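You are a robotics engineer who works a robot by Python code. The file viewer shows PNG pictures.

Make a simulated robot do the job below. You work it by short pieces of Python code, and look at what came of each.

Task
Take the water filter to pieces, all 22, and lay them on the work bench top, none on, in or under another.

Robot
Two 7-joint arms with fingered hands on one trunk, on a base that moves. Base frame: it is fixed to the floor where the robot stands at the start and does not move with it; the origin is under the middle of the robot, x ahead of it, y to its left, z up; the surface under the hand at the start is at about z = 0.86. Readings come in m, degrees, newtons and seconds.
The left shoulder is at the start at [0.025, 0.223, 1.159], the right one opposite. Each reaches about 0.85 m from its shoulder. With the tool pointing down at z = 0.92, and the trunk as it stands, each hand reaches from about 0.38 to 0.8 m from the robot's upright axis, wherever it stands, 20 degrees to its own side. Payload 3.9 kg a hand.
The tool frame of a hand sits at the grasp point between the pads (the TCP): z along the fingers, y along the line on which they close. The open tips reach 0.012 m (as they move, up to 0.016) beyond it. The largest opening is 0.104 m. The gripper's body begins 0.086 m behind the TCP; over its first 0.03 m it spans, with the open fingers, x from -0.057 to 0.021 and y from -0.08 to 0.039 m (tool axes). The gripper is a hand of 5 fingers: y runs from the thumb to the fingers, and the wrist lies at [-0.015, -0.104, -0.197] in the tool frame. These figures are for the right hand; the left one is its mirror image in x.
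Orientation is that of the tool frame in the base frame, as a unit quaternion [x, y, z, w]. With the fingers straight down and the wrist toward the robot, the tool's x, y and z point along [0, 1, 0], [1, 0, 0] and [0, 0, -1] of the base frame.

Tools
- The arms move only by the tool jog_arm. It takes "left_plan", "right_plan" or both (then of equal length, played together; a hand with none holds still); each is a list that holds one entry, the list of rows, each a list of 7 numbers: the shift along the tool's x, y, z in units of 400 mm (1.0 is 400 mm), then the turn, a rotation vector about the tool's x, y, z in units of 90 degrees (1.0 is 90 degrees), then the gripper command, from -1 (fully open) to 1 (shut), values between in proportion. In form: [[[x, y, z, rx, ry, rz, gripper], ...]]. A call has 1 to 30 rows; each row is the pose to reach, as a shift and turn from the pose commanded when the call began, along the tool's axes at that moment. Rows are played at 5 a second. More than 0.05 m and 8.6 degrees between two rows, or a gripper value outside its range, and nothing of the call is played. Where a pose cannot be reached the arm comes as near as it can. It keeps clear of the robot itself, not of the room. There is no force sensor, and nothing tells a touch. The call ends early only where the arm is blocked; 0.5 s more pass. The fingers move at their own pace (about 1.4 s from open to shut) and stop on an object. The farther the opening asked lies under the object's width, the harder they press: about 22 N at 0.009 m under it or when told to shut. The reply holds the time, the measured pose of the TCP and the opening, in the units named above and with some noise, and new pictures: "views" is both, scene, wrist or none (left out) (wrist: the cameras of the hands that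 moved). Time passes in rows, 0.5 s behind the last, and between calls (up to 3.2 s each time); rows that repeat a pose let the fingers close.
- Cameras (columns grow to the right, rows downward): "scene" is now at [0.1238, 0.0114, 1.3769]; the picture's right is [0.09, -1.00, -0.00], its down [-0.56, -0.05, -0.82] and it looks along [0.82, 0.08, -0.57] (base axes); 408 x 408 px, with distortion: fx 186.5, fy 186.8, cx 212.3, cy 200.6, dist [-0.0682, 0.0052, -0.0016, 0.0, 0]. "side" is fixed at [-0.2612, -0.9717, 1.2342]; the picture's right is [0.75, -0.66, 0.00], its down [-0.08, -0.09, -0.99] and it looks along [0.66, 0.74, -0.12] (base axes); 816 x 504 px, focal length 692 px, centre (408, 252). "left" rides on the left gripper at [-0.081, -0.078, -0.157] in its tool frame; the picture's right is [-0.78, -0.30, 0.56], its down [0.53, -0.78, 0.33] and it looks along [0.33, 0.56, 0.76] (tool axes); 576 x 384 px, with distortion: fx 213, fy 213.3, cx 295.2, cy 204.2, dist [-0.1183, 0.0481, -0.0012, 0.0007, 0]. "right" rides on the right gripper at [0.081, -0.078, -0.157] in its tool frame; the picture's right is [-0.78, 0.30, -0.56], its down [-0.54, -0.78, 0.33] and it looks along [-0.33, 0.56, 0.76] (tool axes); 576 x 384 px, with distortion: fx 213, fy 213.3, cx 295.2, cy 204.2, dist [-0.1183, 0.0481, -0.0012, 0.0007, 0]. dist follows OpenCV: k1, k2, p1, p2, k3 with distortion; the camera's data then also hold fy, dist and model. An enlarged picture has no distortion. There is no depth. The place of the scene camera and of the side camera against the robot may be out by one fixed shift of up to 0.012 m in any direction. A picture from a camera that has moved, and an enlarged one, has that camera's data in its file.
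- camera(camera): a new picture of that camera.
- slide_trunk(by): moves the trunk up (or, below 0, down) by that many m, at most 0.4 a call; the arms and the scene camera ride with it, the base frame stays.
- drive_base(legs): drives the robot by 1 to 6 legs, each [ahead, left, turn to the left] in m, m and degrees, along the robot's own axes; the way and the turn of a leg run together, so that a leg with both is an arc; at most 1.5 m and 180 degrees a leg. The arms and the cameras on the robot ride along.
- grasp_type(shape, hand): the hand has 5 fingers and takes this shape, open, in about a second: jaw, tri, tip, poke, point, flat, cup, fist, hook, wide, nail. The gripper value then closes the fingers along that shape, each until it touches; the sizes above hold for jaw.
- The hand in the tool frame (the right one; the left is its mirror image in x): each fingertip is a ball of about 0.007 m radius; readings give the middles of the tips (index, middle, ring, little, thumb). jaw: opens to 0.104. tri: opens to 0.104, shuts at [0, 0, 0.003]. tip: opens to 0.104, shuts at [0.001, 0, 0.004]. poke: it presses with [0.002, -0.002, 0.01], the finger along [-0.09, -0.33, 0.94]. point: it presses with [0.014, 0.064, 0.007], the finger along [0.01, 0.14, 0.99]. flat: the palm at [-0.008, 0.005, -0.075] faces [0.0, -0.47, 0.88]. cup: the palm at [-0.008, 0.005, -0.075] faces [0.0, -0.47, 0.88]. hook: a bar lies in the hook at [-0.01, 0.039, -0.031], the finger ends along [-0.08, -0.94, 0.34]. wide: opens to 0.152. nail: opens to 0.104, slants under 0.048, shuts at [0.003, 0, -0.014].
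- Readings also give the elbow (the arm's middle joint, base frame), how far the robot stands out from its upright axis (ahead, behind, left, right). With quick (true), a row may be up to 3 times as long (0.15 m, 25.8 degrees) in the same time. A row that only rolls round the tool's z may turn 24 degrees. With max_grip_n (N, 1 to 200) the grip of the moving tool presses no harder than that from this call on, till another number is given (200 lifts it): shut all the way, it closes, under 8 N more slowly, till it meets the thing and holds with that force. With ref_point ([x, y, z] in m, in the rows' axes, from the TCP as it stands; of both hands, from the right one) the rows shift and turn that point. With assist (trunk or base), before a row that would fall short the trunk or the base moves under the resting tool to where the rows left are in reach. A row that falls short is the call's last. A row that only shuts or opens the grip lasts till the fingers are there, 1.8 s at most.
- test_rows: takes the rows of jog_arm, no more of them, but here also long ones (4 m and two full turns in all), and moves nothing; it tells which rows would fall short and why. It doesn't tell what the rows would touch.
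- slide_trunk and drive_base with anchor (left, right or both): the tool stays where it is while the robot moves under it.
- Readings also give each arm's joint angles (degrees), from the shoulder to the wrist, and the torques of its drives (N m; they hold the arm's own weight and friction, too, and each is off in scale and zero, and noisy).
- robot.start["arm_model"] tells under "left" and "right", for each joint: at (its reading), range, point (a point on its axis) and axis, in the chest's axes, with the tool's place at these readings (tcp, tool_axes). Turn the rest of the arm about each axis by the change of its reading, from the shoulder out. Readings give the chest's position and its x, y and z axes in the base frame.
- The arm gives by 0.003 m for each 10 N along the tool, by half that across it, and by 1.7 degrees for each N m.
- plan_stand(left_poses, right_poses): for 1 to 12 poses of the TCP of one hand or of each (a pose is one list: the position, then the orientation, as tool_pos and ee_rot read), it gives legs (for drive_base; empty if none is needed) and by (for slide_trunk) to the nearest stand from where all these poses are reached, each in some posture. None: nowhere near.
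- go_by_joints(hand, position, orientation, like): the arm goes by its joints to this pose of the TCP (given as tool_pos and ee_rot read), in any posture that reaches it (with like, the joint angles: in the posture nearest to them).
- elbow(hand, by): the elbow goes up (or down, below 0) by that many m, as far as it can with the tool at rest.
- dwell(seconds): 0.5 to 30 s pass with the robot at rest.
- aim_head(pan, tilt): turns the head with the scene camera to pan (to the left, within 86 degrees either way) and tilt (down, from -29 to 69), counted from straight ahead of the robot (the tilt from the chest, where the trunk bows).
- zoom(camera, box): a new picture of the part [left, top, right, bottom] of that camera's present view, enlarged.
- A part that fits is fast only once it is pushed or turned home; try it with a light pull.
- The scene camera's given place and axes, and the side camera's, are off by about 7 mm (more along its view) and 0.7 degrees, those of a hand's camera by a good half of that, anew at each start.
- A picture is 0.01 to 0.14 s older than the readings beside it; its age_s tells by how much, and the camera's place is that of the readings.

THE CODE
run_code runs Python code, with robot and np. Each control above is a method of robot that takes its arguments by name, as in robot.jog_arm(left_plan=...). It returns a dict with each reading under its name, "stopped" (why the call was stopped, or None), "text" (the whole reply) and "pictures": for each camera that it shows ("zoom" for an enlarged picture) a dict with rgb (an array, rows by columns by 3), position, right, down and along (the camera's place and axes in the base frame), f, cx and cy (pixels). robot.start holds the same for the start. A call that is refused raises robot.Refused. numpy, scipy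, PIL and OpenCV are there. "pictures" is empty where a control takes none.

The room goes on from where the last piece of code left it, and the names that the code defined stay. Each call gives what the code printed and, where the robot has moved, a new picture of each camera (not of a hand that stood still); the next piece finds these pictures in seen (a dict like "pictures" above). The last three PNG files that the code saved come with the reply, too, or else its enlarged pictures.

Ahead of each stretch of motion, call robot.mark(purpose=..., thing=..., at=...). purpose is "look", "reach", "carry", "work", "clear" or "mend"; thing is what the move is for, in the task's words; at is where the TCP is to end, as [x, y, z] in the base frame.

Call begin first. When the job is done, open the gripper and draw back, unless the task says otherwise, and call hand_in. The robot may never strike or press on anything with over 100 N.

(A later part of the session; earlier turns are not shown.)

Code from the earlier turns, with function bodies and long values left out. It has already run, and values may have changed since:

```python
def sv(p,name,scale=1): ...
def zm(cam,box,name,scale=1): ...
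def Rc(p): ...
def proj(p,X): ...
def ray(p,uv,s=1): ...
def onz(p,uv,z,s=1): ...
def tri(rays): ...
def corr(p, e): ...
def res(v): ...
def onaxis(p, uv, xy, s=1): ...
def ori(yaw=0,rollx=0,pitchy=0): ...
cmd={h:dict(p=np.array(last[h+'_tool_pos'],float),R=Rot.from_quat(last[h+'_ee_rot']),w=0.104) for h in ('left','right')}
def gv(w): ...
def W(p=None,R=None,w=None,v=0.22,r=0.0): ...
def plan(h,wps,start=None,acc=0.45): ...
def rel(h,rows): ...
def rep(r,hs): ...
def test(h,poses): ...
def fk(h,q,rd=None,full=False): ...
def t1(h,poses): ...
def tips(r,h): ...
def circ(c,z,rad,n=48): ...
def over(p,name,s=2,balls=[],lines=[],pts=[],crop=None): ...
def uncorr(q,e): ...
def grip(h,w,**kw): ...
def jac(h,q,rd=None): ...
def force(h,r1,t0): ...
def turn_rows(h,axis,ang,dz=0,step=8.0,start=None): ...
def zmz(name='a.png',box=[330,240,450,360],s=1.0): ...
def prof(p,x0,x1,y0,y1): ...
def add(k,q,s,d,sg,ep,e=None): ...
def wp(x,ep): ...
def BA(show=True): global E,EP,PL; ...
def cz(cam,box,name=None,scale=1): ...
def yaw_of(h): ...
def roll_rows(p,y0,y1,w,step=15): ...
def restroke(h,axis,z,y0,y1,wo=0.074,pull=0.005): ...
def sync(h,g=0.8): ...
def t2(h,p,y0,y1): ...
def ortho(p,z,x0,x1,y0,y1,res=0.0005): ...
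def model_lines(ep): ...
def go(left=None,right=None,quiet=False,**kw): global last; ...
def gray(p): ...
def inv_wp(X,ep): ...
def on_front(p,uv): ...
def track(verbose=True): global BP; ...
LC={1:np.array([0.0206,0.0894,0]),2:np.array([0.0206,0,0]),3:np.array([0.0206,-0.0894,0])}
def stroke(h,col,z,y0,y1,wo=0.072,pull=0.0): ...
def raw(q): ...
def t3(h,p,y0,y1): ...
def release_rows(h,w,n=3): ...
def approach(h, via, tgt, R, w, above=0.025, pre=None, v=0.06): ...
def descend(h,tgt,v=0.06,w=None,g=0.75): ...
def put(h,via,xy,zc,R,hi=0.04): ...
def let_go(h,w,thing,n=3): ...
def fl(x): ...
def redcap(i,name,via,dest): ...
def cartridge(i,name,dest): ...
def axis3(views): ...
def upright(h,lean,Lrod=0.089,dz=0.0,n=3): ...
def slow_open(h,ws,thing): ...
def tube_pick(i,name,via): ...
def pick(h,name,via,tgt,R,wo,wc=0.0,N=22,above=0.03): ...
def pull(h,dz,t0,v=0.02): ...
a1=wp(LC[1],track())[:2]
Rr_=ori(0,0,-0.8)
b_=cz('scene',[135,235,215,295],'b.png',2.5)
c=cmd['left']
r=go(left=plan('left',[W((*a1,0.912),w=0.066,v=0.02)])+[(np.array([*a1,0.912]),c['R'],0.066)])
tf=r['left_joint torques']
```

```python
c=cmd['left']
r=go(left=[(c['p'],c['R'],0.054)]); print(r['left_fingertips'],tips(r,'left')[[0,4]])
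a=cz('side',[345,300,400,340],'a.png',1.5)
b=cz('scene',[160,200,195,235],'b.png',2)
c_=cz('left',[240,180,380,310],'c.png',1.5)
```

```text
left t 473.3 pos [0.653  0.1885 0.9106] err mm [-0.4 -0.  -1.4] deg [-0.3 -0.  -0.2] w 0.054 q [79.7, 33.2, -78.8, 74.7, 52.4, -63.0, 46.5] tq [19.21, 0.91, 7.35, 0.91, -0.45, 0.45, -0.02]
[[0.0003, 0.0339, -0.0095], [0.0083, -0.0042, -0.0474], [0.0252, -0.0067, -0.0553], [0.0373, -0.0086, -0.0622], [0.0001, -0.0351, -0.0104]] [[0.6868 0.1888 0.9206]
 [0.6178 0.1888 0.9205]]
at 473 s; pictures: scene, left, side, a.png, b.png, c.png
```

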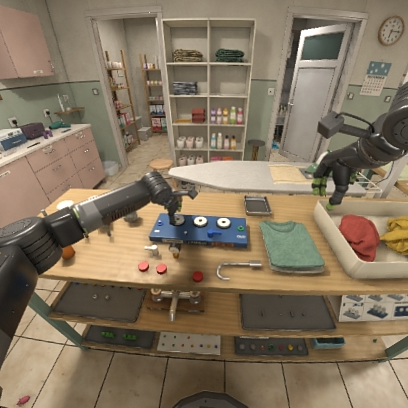

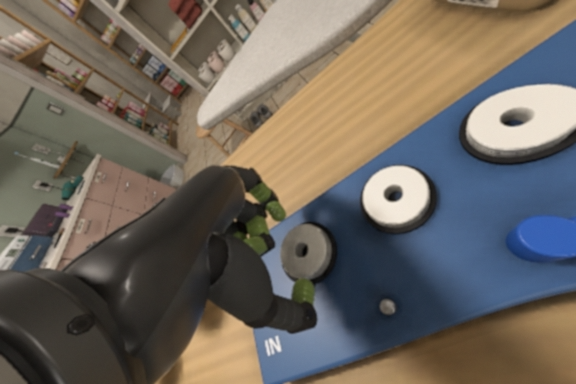

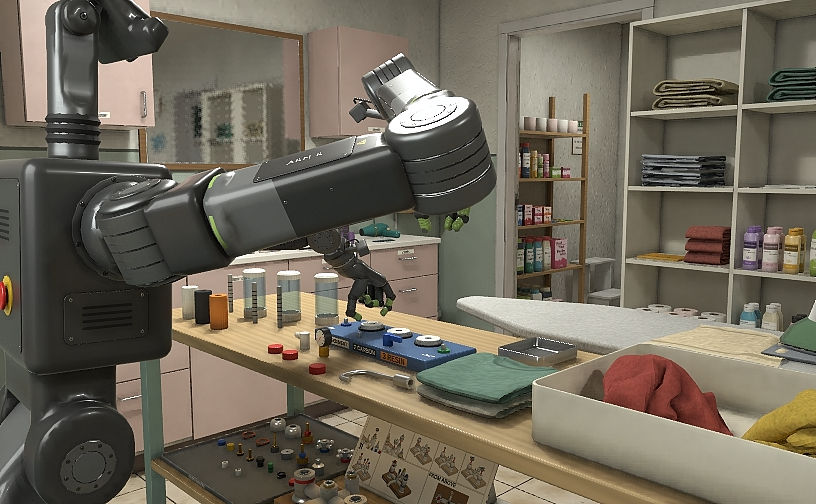

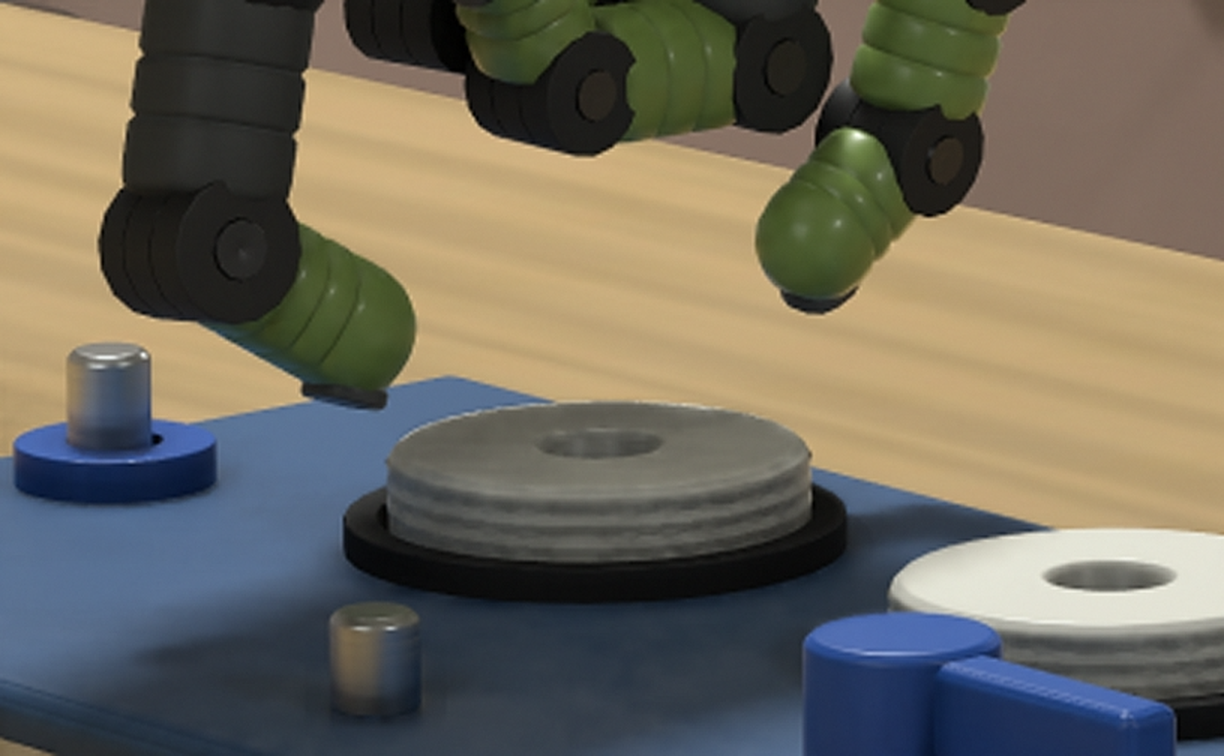

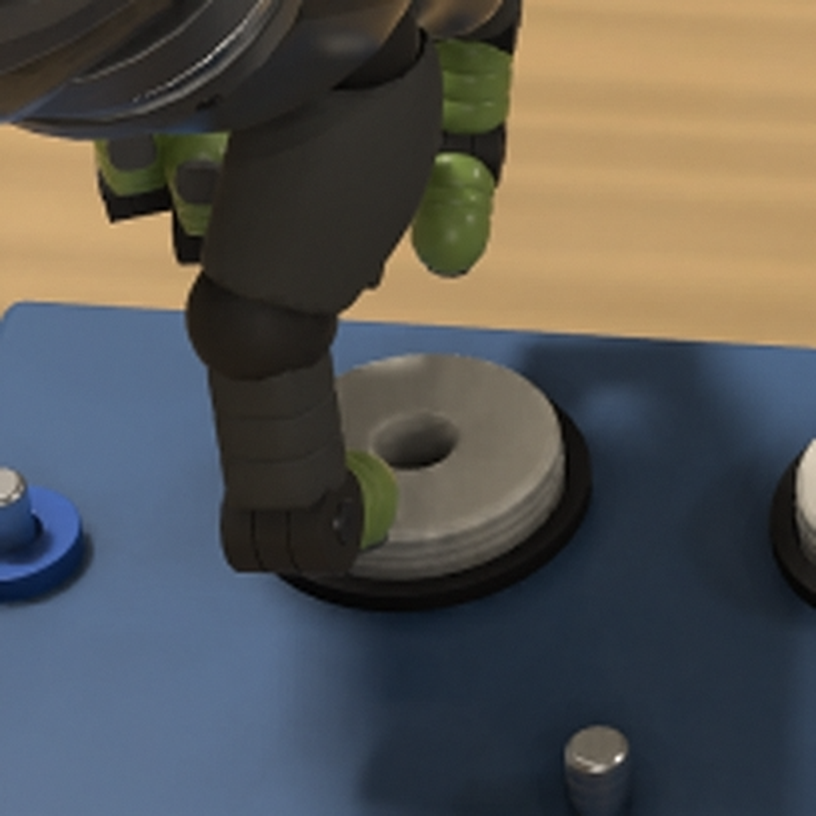

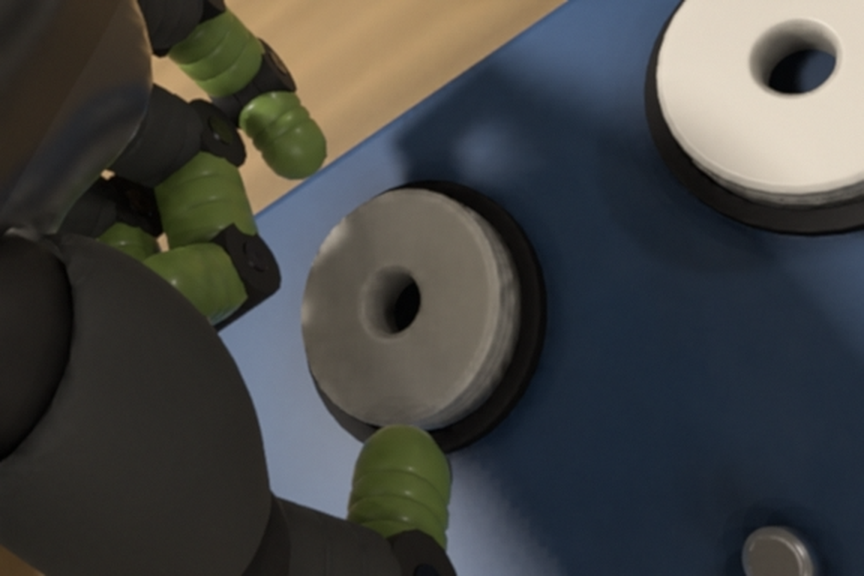

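```python
p=np.array([a1[0]+0.001,a1[1]-0.0003,0.8905])
r=go(left=plan('left',[W(p+[0,0,0.006],w=0.055,v=0.04),W(p,v=0.015)])); print(force('left',r,tf),r['left_fingertips'],tips(r,'left')[[0,4]])
a=cz('side',[345,305,400,345],'a.png',1.3)
r=grip('left',0.0,max_grip_n=5); print(force('left',r,tf),tips(r,'left')[[0,4]])
b=cz('side',[345,305,400,345],'b.png',1.3)
c_=cz('left',[240,180,380,310],'c.png',1.5)
```

```text
left t 474.7 pos [0.6538 0.1882 0.8892] err mm [-0.6 -0.  -1.3] deg [-0.3 -0.  -0.2] w 0.0546 q [77.7, 32.6, -79.1, 73.5, 50.8, -60.9, 47.0] tq [18.87, 1.0, 6.87, 0.74, -0.48, 0.43, -0.03]
[ 0.7  0.  -0.9] [[-0.0005, 0.034, -0.0091], [0.0083, -0.0042, -0.0474], [0.0252, -0.0067, -0.0553], [0.0373, -0.0086, -0.0622], [0.0001, -0.0351, -0.0104]] [[0.6877 0.1877 0.8988]
 [0.6186 0.1885 0.8991]]
left t 475.9 pos [0.6537 0.1882 0.8891] err mm [-0.7 -0.  -1.4] deg [-0.3 -0.  -0.2] w 0.0523 q [77.7, 32.6, -79.1, 73.5, 50.8, -60.9, 47.0] tq [18.95, 1.2, 7.12, 1.19, -0.41, 0.43, -0.03]
tips [[0.0002, 0.0326, -0.0107], [0.0094, -0.0034, -0.0532], [0.0247, -0.0063, -0.0601], [0.0362, -0.0083, -0.0654], [-0.0001, -0.0338, -0.0118]]
[-0.2 -0.1 -0. ] [[0.6861 0.1884 0.9003]
 [0.6197 0.1883 0.9004]]
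at 476 s; pictures: scene, left, side, a.png, b.png, c.png
```

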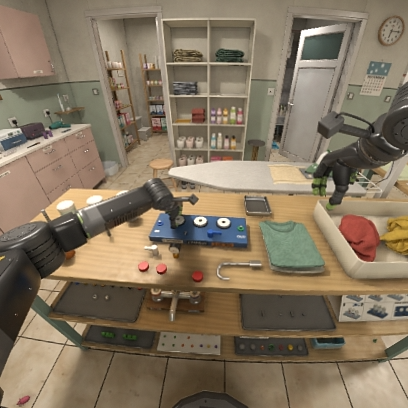

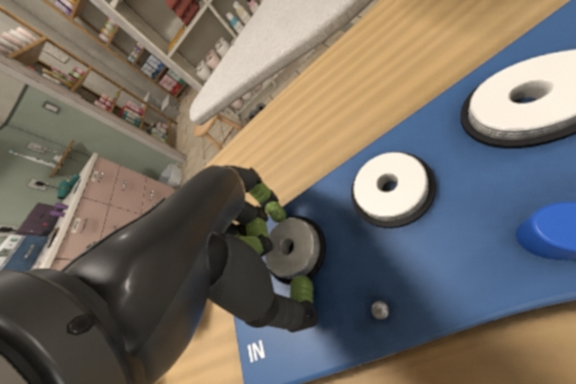

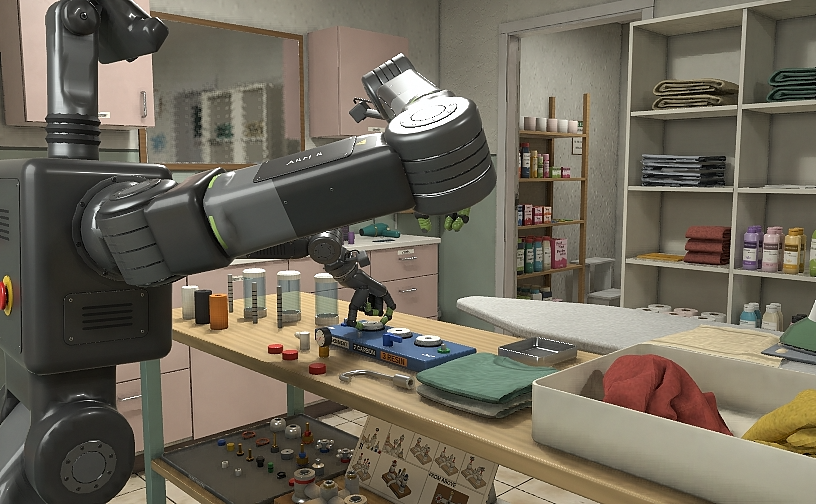

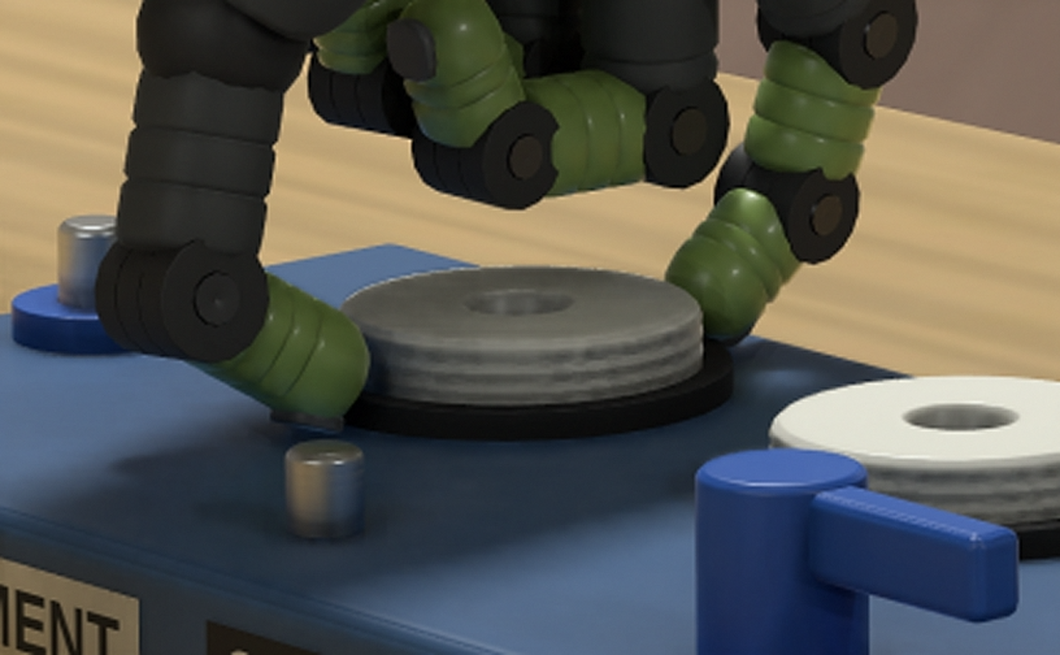

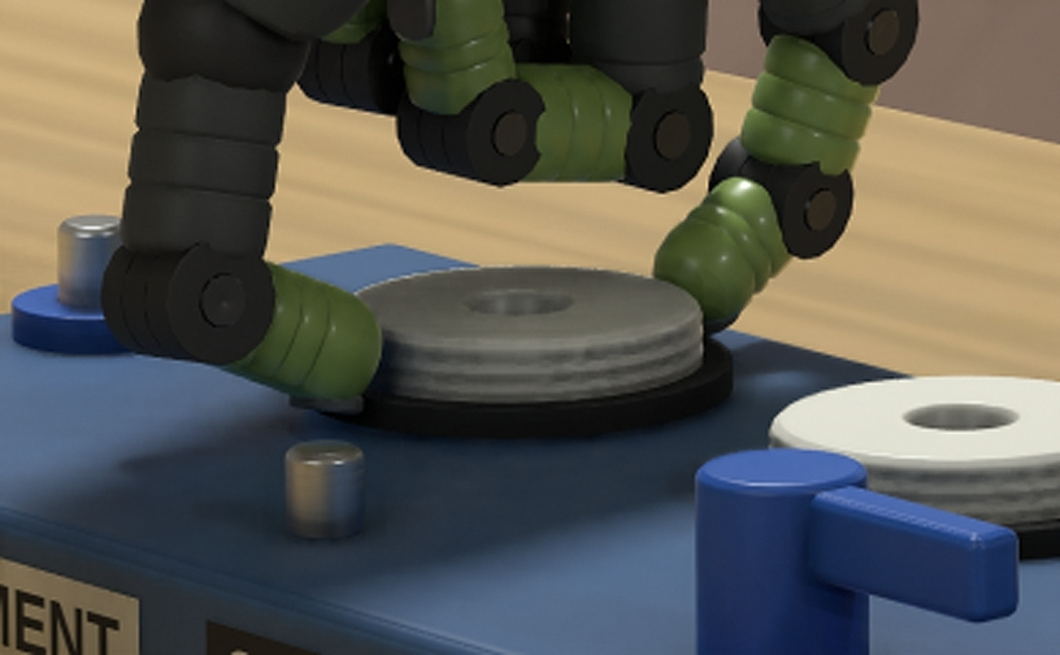

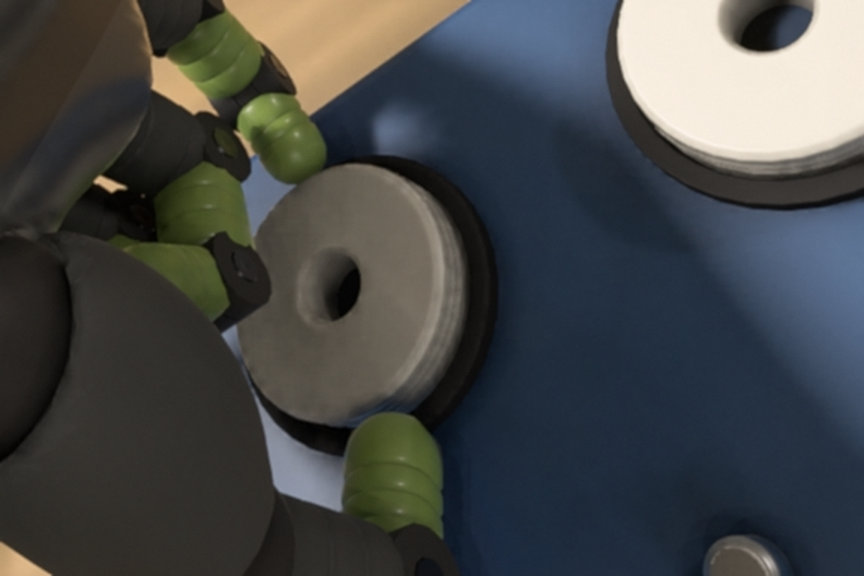

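```python
robot.mark(purpose='carry',thing='sealing ring 1',at=[0.452,0.425,0.86])
r=pull('left',0.005,tf,v=0.012)
b=cz('side',[345,305,400,345],'b.png',1.3)
```

```text
left t 476.8 pos [0.653  0.1889 0.8933] err mm [-1.4  0.7 -2.2] deg [-0.3 -0.  -0.2] w 0.052 q [78.0, 32.7, -78.9, 73.8, 51.1, -61.4, 46.8] tq [19.74, 0.63, 7.07, 1.08, -0.41, 0.27, -0.02]
F [-1.2  0.3  0.9] [[0.0002, 0.0326, -0.0107], [0.009, -0.0028, -0.0572], [-0.0001, -0.0338, -0.0118]]
at 477 s; pictures: scene, left, side, b.png
```

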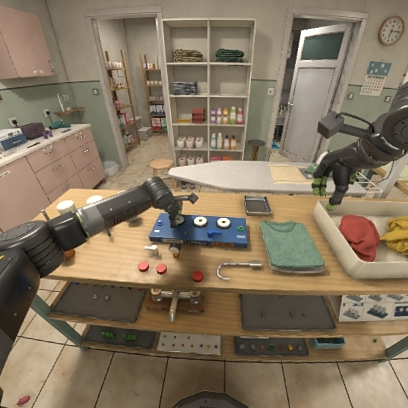

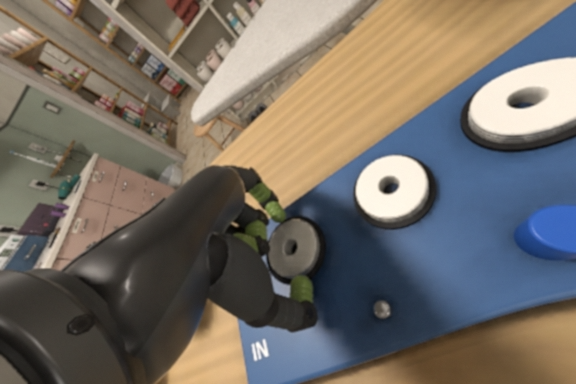

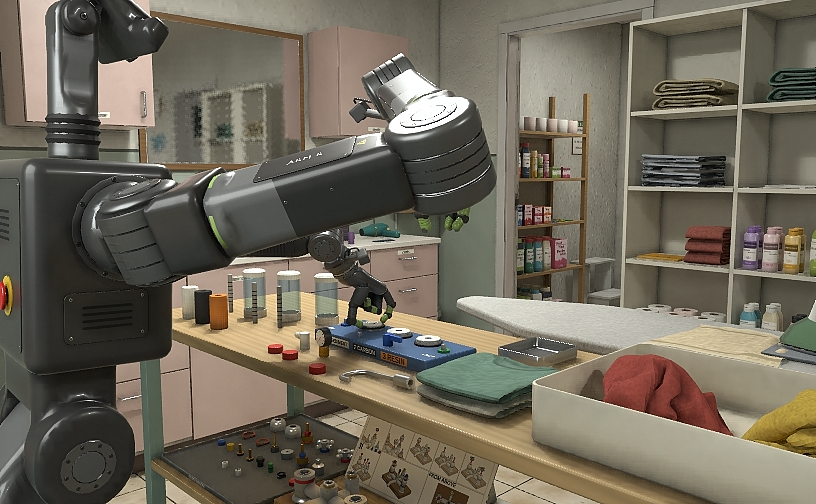

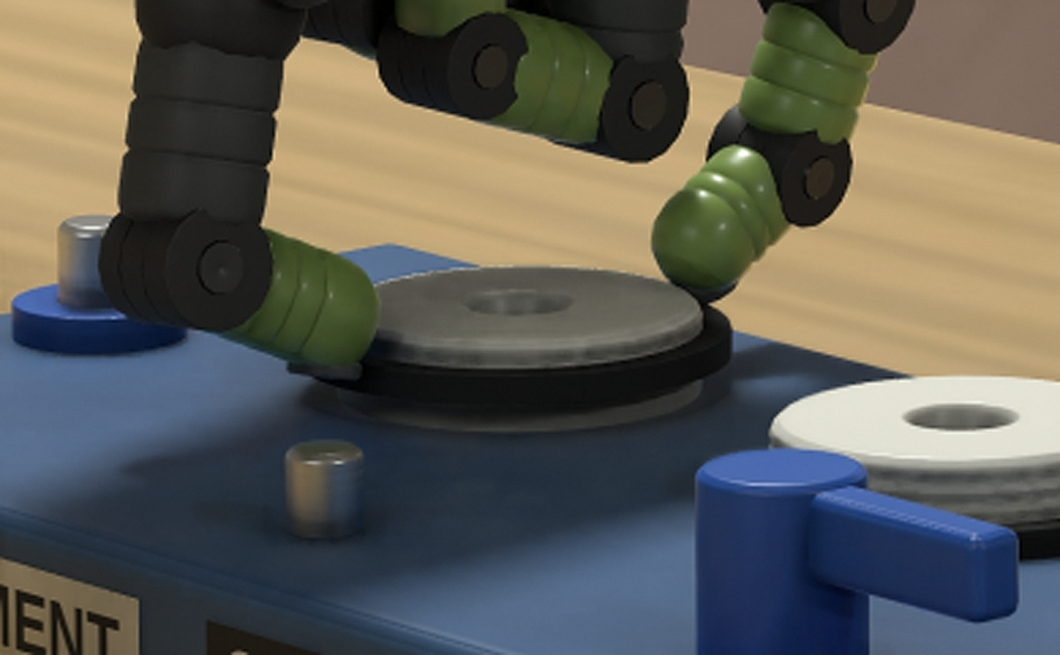

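```python
p=cmd['left']['p']
r=go(left=plan('left',[W(p+[0.0005,0,0.013],v=0.015),W(p+[0.0005,0,0.025],v=0.04)])); print(r['left_fingertips'][0],r['left_fingertips'][4])
b=cz('side',[345,295,400,335],'b.png',1.3)
```

```text
left t 478.5 pos [0.6541 0.1896 0.9209] err mm [-0.8  1.4  0.4] deg [-0.3 -0.  -0.2] w 0.0252 q [80.0, 32.9, -77.7, 74.5, 52.6, -64.1, 45.7] tq [19.4, 0.34, 7.14, 0.8, -0.37, 0.45, -0.04]
[-0.0038, 0.0173, -0.014] [-0.002, -0.0225, -0.0154]
at 479 s; pictures: scene, left, side, b.png
```

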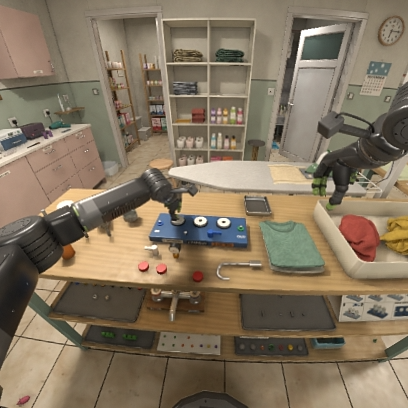

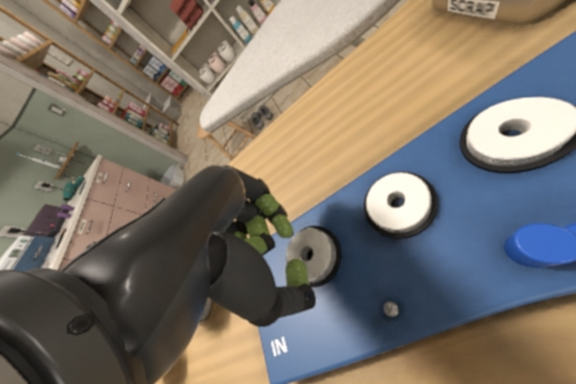

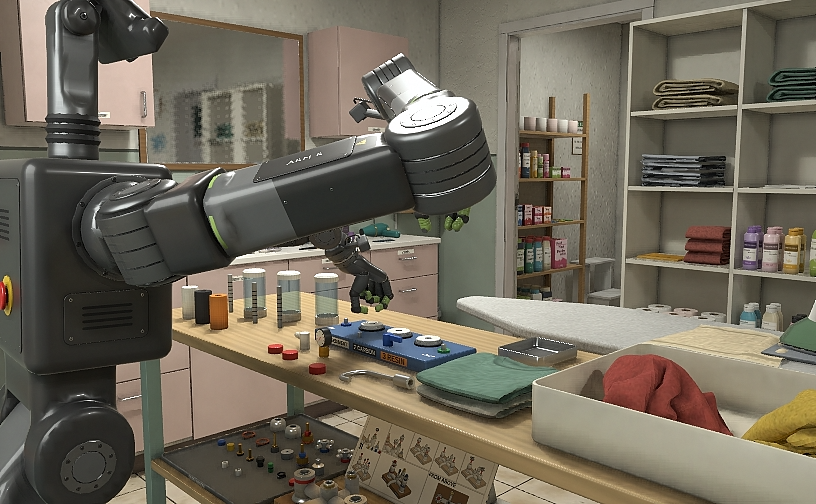

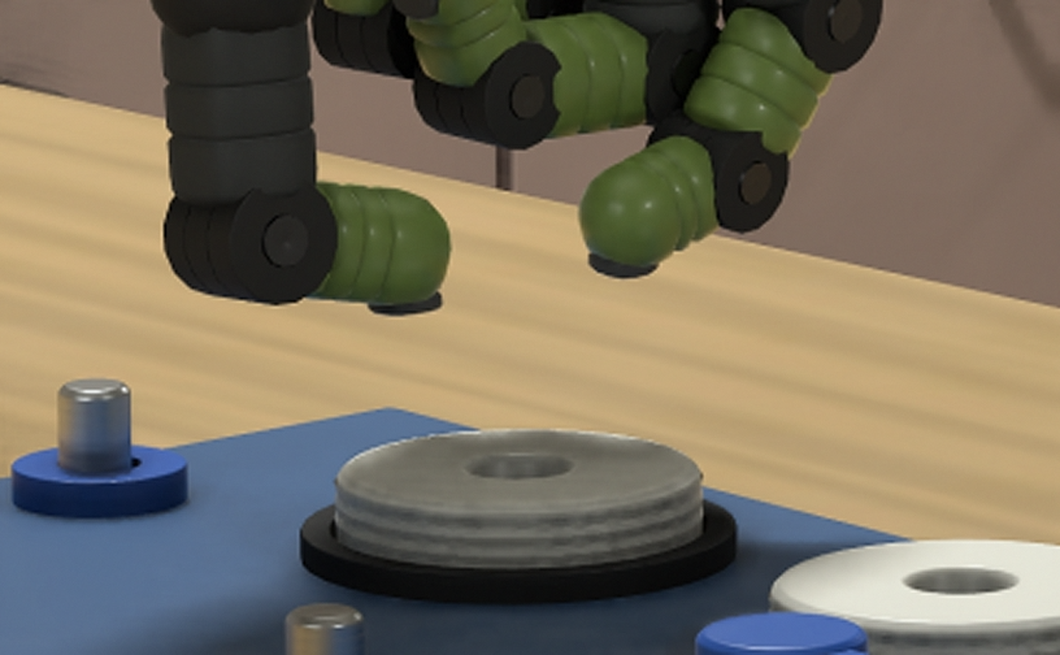

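```python
robot.mark(purpose='mend',thing='sealing ring 1',at=fl([*a1,0.887]))
c=cmd['left']; R_=c['R']
p=np.array([a1[0]+0.0018,a1[1]-0.0008,0.889])
r=go(left=[(c['p'],R_,0.055)]+plan('left',[W(p+[0,0,0.008],v=0.05),W(p,v=0.02)],start=dict(p=c['p'],R=R_,w=0.055)),max_grip_n=7); print(force('left',r,tf),tips(r,'left')[[0,4]])
a=cz('side',[345,305,400,345],'a.png',1.3)
r=go(left=[(p-[0,0,0.0015],R_,0.051),(p-[0,0,0.003],R_,0.045),(p-[0,0,0.003],R_,0.0)]); print(force('left',r,tf),r['left_fingertips'][0],r['left_fingertips'][4],tips(r,'left')[[0,4]])
b=cz('side',[345,305,400,345],'b.png',1.3)
```

```text
left t 481.2 pos [0.6555 0.188  0.8885] err mm [ 0.3  0.3 -0.5] deg [-0.3 -0.  -0.2] w 0.055 q [77.1, 32.1, -78.1, 72.8, 50.4, -61.1, 46.3] tq [17.24, 0.57, 6.41, 0.88, -0.25, 0.4, -0.07]
[ 0.6 -0.7 -2.9] [[0.6902 0.1877 0.8966]
 [0.6202 0.1879 0.8989]]
left t 482.2 pos [0.6547 0.188  0.8898] err mm [-0.5  0.3  3.8] deg [-0.3 -0.  -0.2] w 0.0538 q [76.9, 32.1, -78.0, 72.8, 50.2, -60.9, 46.5] tq [15.43, 0.8, 4.93, 0.09, -0.03, -0.13, -0.13]
[-0.4  0.  -6.1] [-0.0003, 0.0329, -0.0096] [-0.0001, -0.0325, -0.0111] [[0.6875 0.1877 0.8999]
 [0.622  0.1881 0.9004]]
at 482 s; pictures: scene, left, side, a.png, b.png
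```

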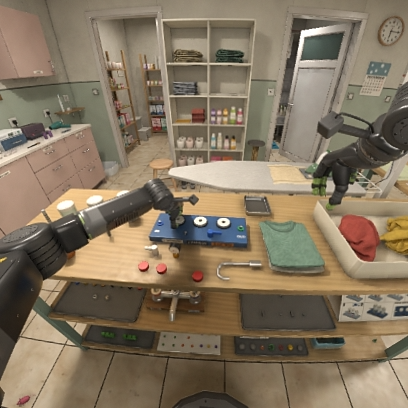

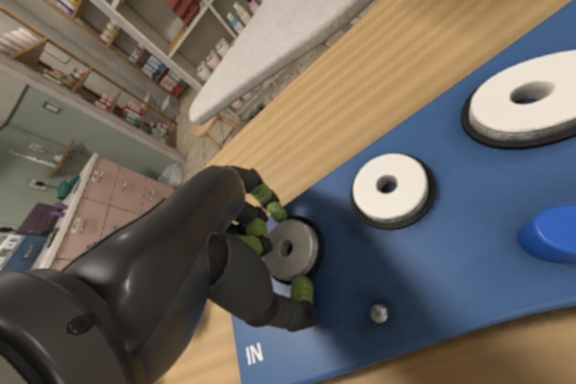

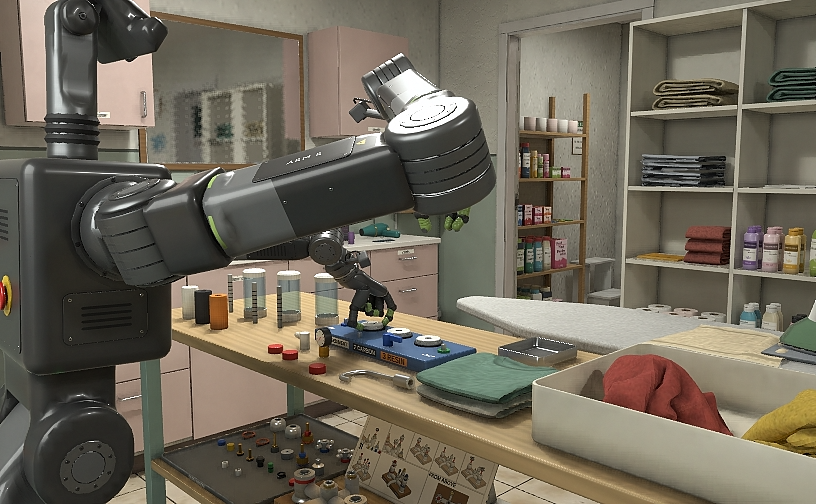

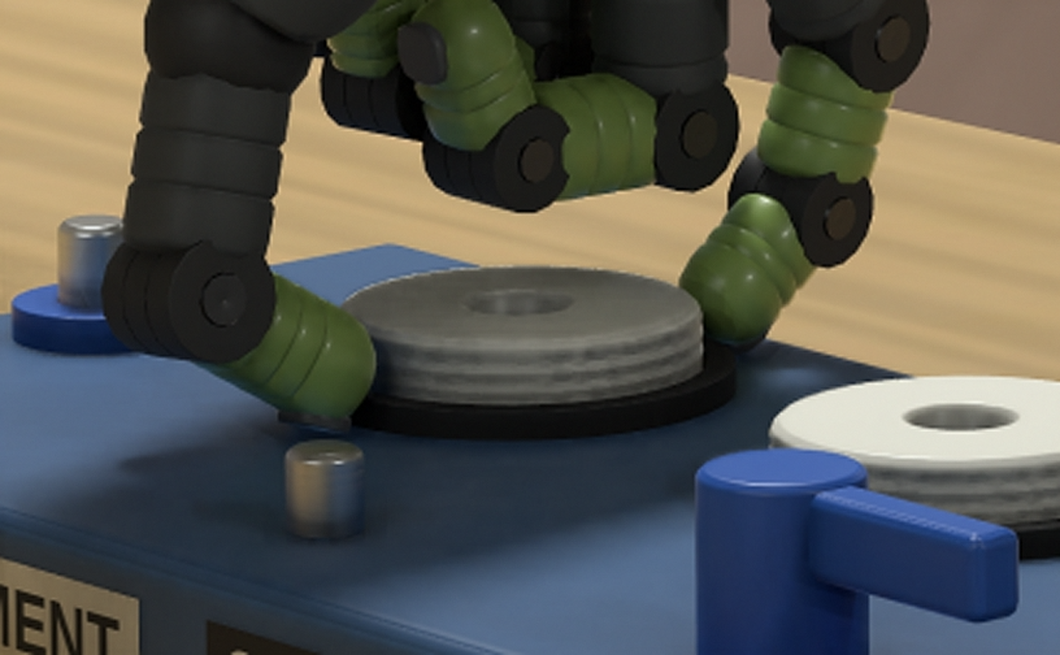

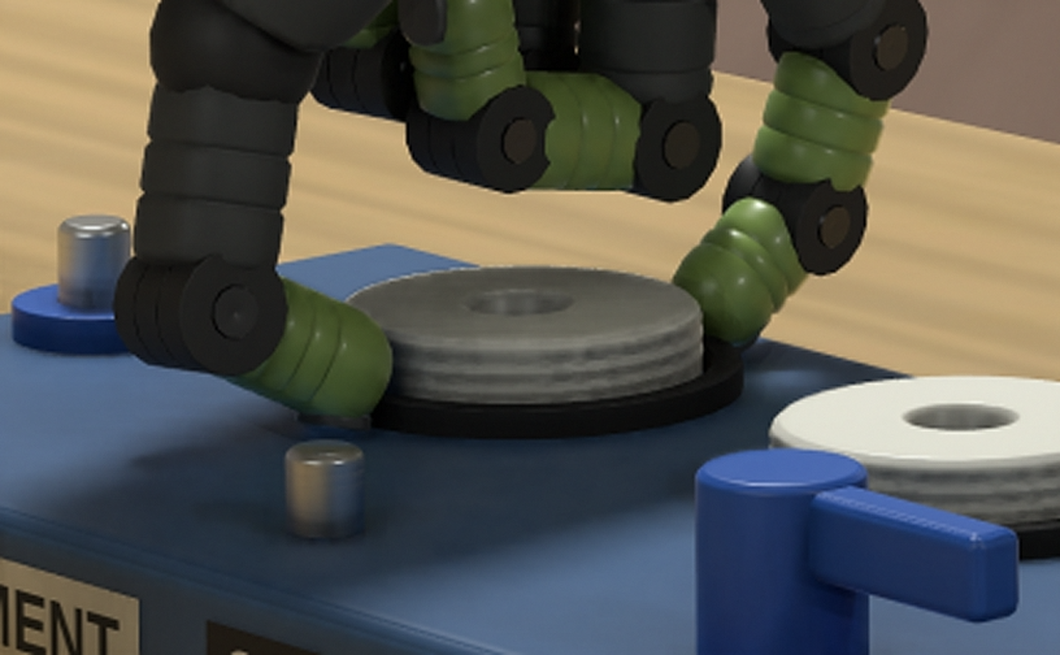

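```python
robot.mark(purpose='carry',thing='sealing ring 1',at=[0.452,0.425,0.858])
p=cmd['left']['p']+[-0.0008,0,0]
r=go(left=[(p+[0,0,z],R_,0.0) for z in (0.002,0.005,0.011,0.018,0.024)]); print(r['left_fingertips'][0],r['left_fingertips'][4])
b=cz('side',[345,298,400,338],'b.png',1.3)
c_=cz('left',[240,180,380,310],'c.png',1.5)
```

```text
left t 483.7 pos [0.6539 0.1869 0.9094] err mm [-0.5 -0.8 -0.6] deg [-0.2  0.2 -0.2] w 0.0538 q [79.0, 32.7, -78.3, 74.2, 51.8, -62.9, 46.4] tq [19.34, 1.5, 7.46, 1.15, -0.44, 0.4, -0.01]
[0.0, 0.0326, -0.0089] [-0.0004, -0.0325, -0.0115]
at 484 s; pictures: scene, left, side, b.png, c.png
```

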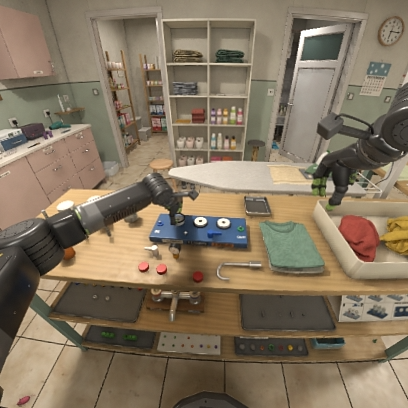

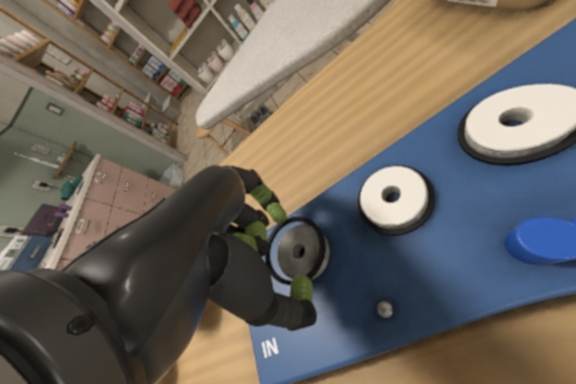

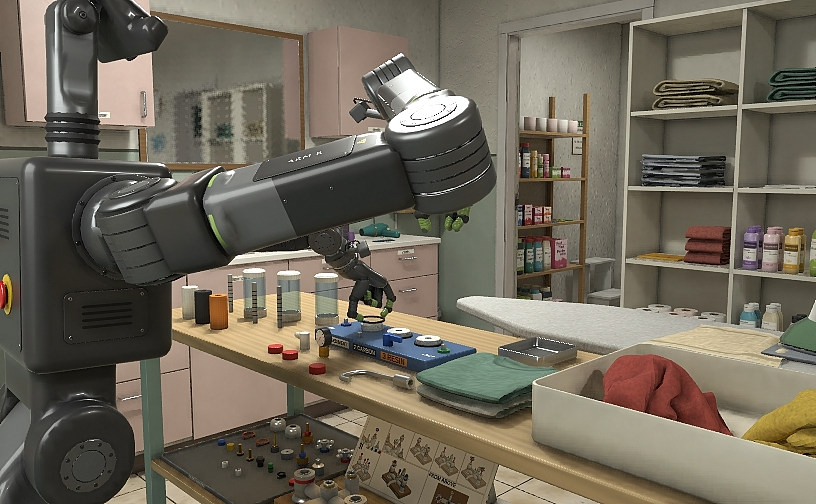

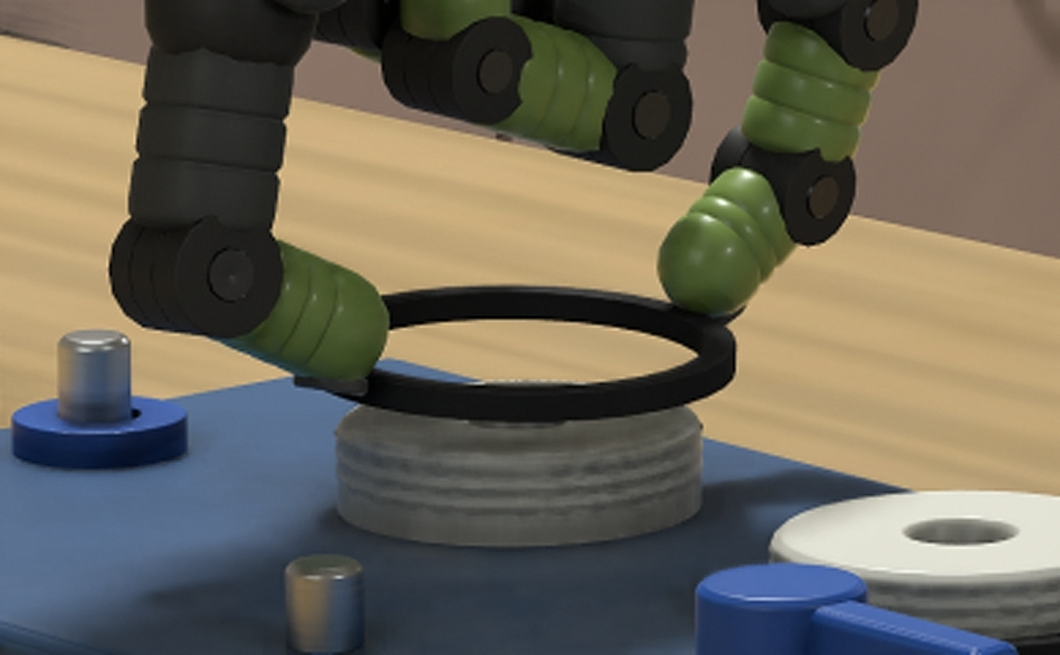

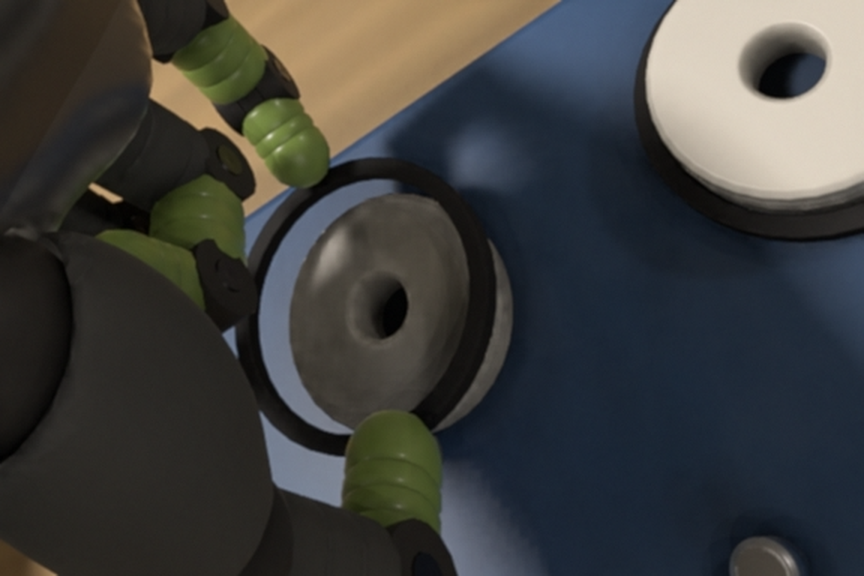

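```python
p=cmd['left']['p']
def ring_put(via,xy,zc=0.8578):
    r=go(left=plan('left',via+[W((*xy,zc+0.035),r=0.02,v=0.18),W((*xy,zc+0.008),v=0.09),W((*xy,zc),v=0.03)],acc=0.35)); print(r['left_fingertips'][0],r['left_fingertips'][4]); return r
r=ring_put([W(p+[-0.003,0.003,0.017],v=0.1,r=0.01),W((0.56,0.28,0.927),r=0.04,v=0.18),W((0.462,0.355,0.92),r=0.04,v=0.18)],(0.452,0.425))
b=cz('side',[200,305,275,355],'b.png',1.3)
c_=cz('left',[240,180,380,310],'c.png',1.5)
```

```text
left t 486.9 pos [0.4512 0.4253 0.8591] err mm [-0.8  0.3  1.3] deg [-0.2 -0.2 -0.1] w 0.0536 q [63.0, 83.5, -78.7, 107.8, 57.8, -41.0, 38.5] tq [5.95, 5.13, 5.16, 0.15, -0.1, 0.08, 0.02]
[0.0, 0.0326, -0.0089] [-0.0004, -0.0325, -0.0115]
at 487 s; pictures: scene, left, side, b.png, c.png
```

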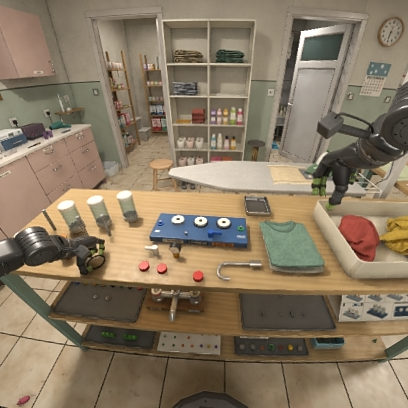

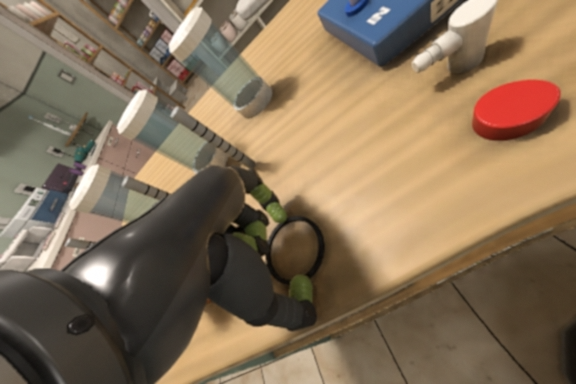

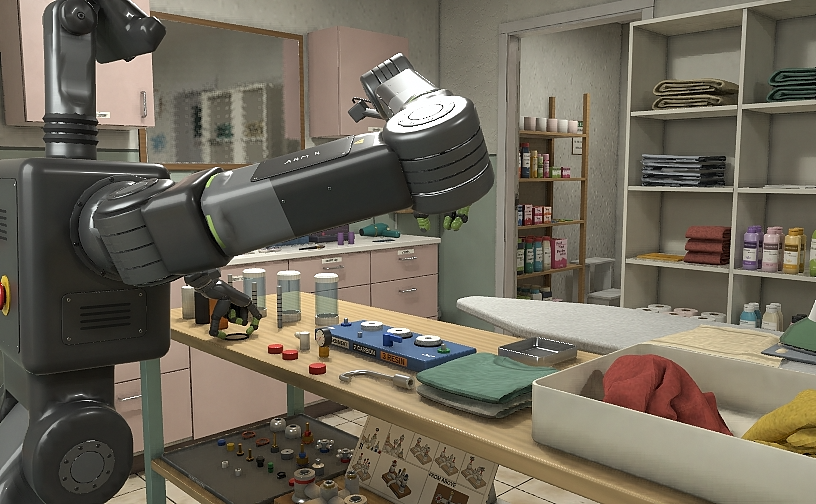

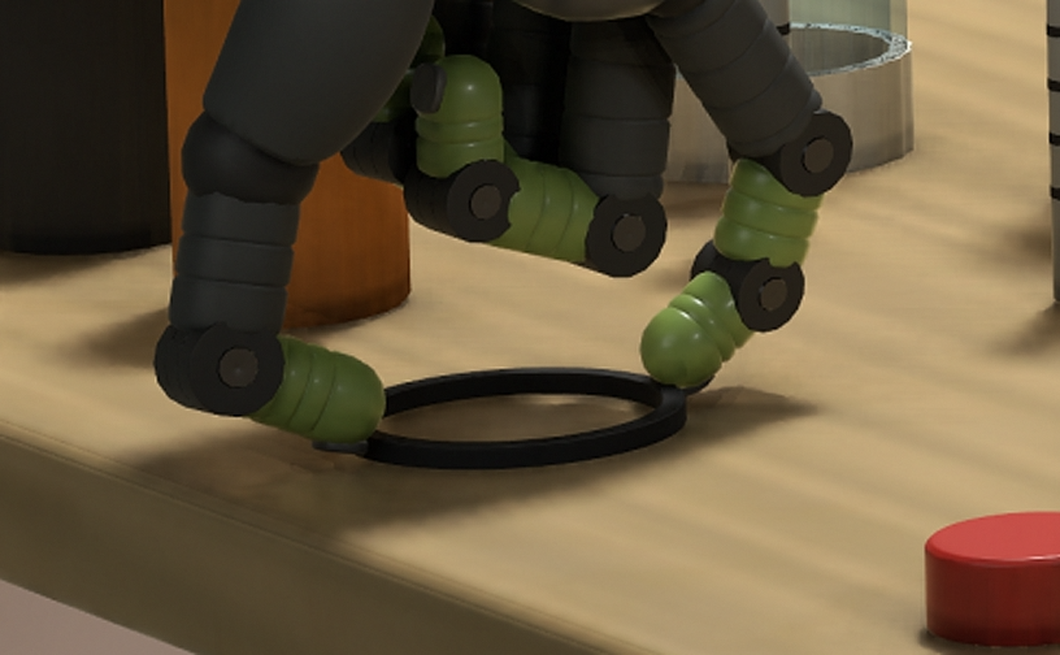

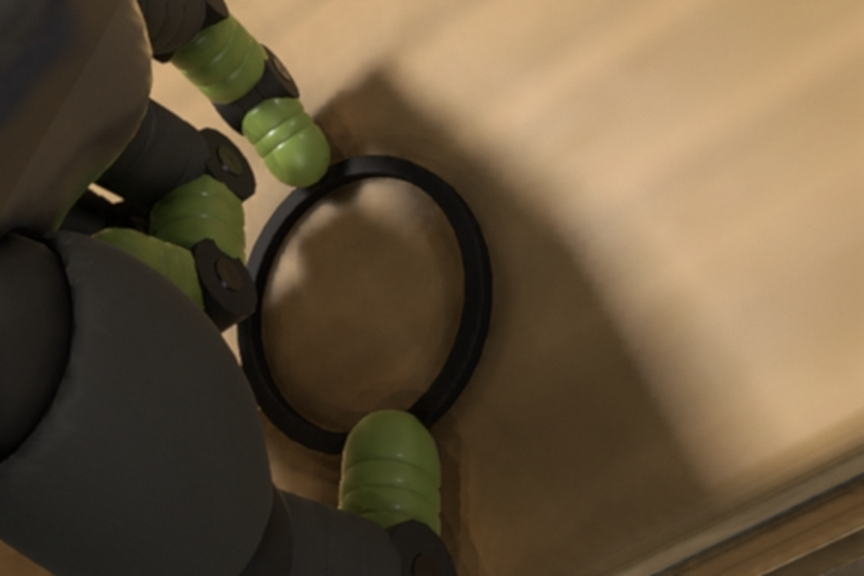

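```python
def ring_release(name):
    c=cmd['left']; robot.mark(purpose='clear',thing=name,at=fl(c['p']+[0,0,0.05]))
    go(left=[(c['p']+[0,0,0.002],c['R'],0.0565),(c['p']+[0,0,0.004],c['R'],0.0565),(c['p']+[0,0,0.005],c['R'],0.0565)],quiet=True)
def ring_grip(i,name,via):
    a=wp(LC[i],track())[:2]; tgt=np.array([a[0]+0.0008,a[1],0.8905])
    robot.mark(purpose='reach',thing=name,at=fl(tgt))
    approach('left',via,tgt,Rr_,0.0565,above=0.02)
    sync('left',0.7)
    r=go(left=plan('left',[W(tgt+[0,0,0.007],v=0.04)])); tf=r['left_joint torques']
    e=np.array(r['left_tool_pos'])-(tgt+[0,0,0.007]); p=tgt-0.6*e
    r=go(left=[(p+[0,0,0.003],Rr_,0.0565),(p,Rr_,0.0565)],max_grip_n=7); print(force('left',r,tf),tips(r,'left')[[0,4]])
    return a,p,tf
ring_release('sealing ring 1'); p=cmd['left']['p']
a2,p,tf=ring_grip(2,'sealing ring 2',[W(p+[0,0,0.03],v=0.1,r=0.01),W((0.462,0.35,0.935),r=0.04),W((0.58,0.25,0.945),r=0.05)])
b=cz('side',[372,312,427,352],'b.png',1.3)
c_=cz('left',[240,180,380,310],'c.png',1.5)
```

```text
base [0.6335 0.099  0.0032] n 7 rms 0.06
left t 491.3 pos [0.6526 0.0975 0.9106] err mm [-2.  -1.5  0.1] deg [-0.1  0.2 -0.1] w 0.0566 q [80.1, 21.8, -79.7, 70.9, 47.9, -66.9, 53.6] tq [19.41, 0.7, 6.83, 1.34, -0.59, 0.48, 0.03]
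left t 492.2 pos [0.6565 0.1001 0.8972] err mm [ 1.9  1.1 -0.3] deg [-0.1  0.2 -0.1] w 0.0566 q [78.9, 21.4, -79.9, 69.5, 47.0, -65.4, 53.4] tq [19.71, 0.18, 6.55, 1.4, -0.62, 0.47, 0.04]
left t 492.9 pos [0.6548 0.0992 0.8905] err mm [ 1.3  0.8 -0.2] deg [-0.2  0.2 -0.1] w 0.0566 q [78.3, 21.3, -80.0, 69.7, 46.5, -65.1, 53.9] tq [19.12, 0.0, 6.63, 1.08, -0.53, 0.41, -0.04]
[-0.2  0.1 -0.5] [[0.6889 0.0992 0.8989]
 [0.6187 0.0996 0.8991]]
at 493 s; pictures: scene, left, side, b.png, c.png
```

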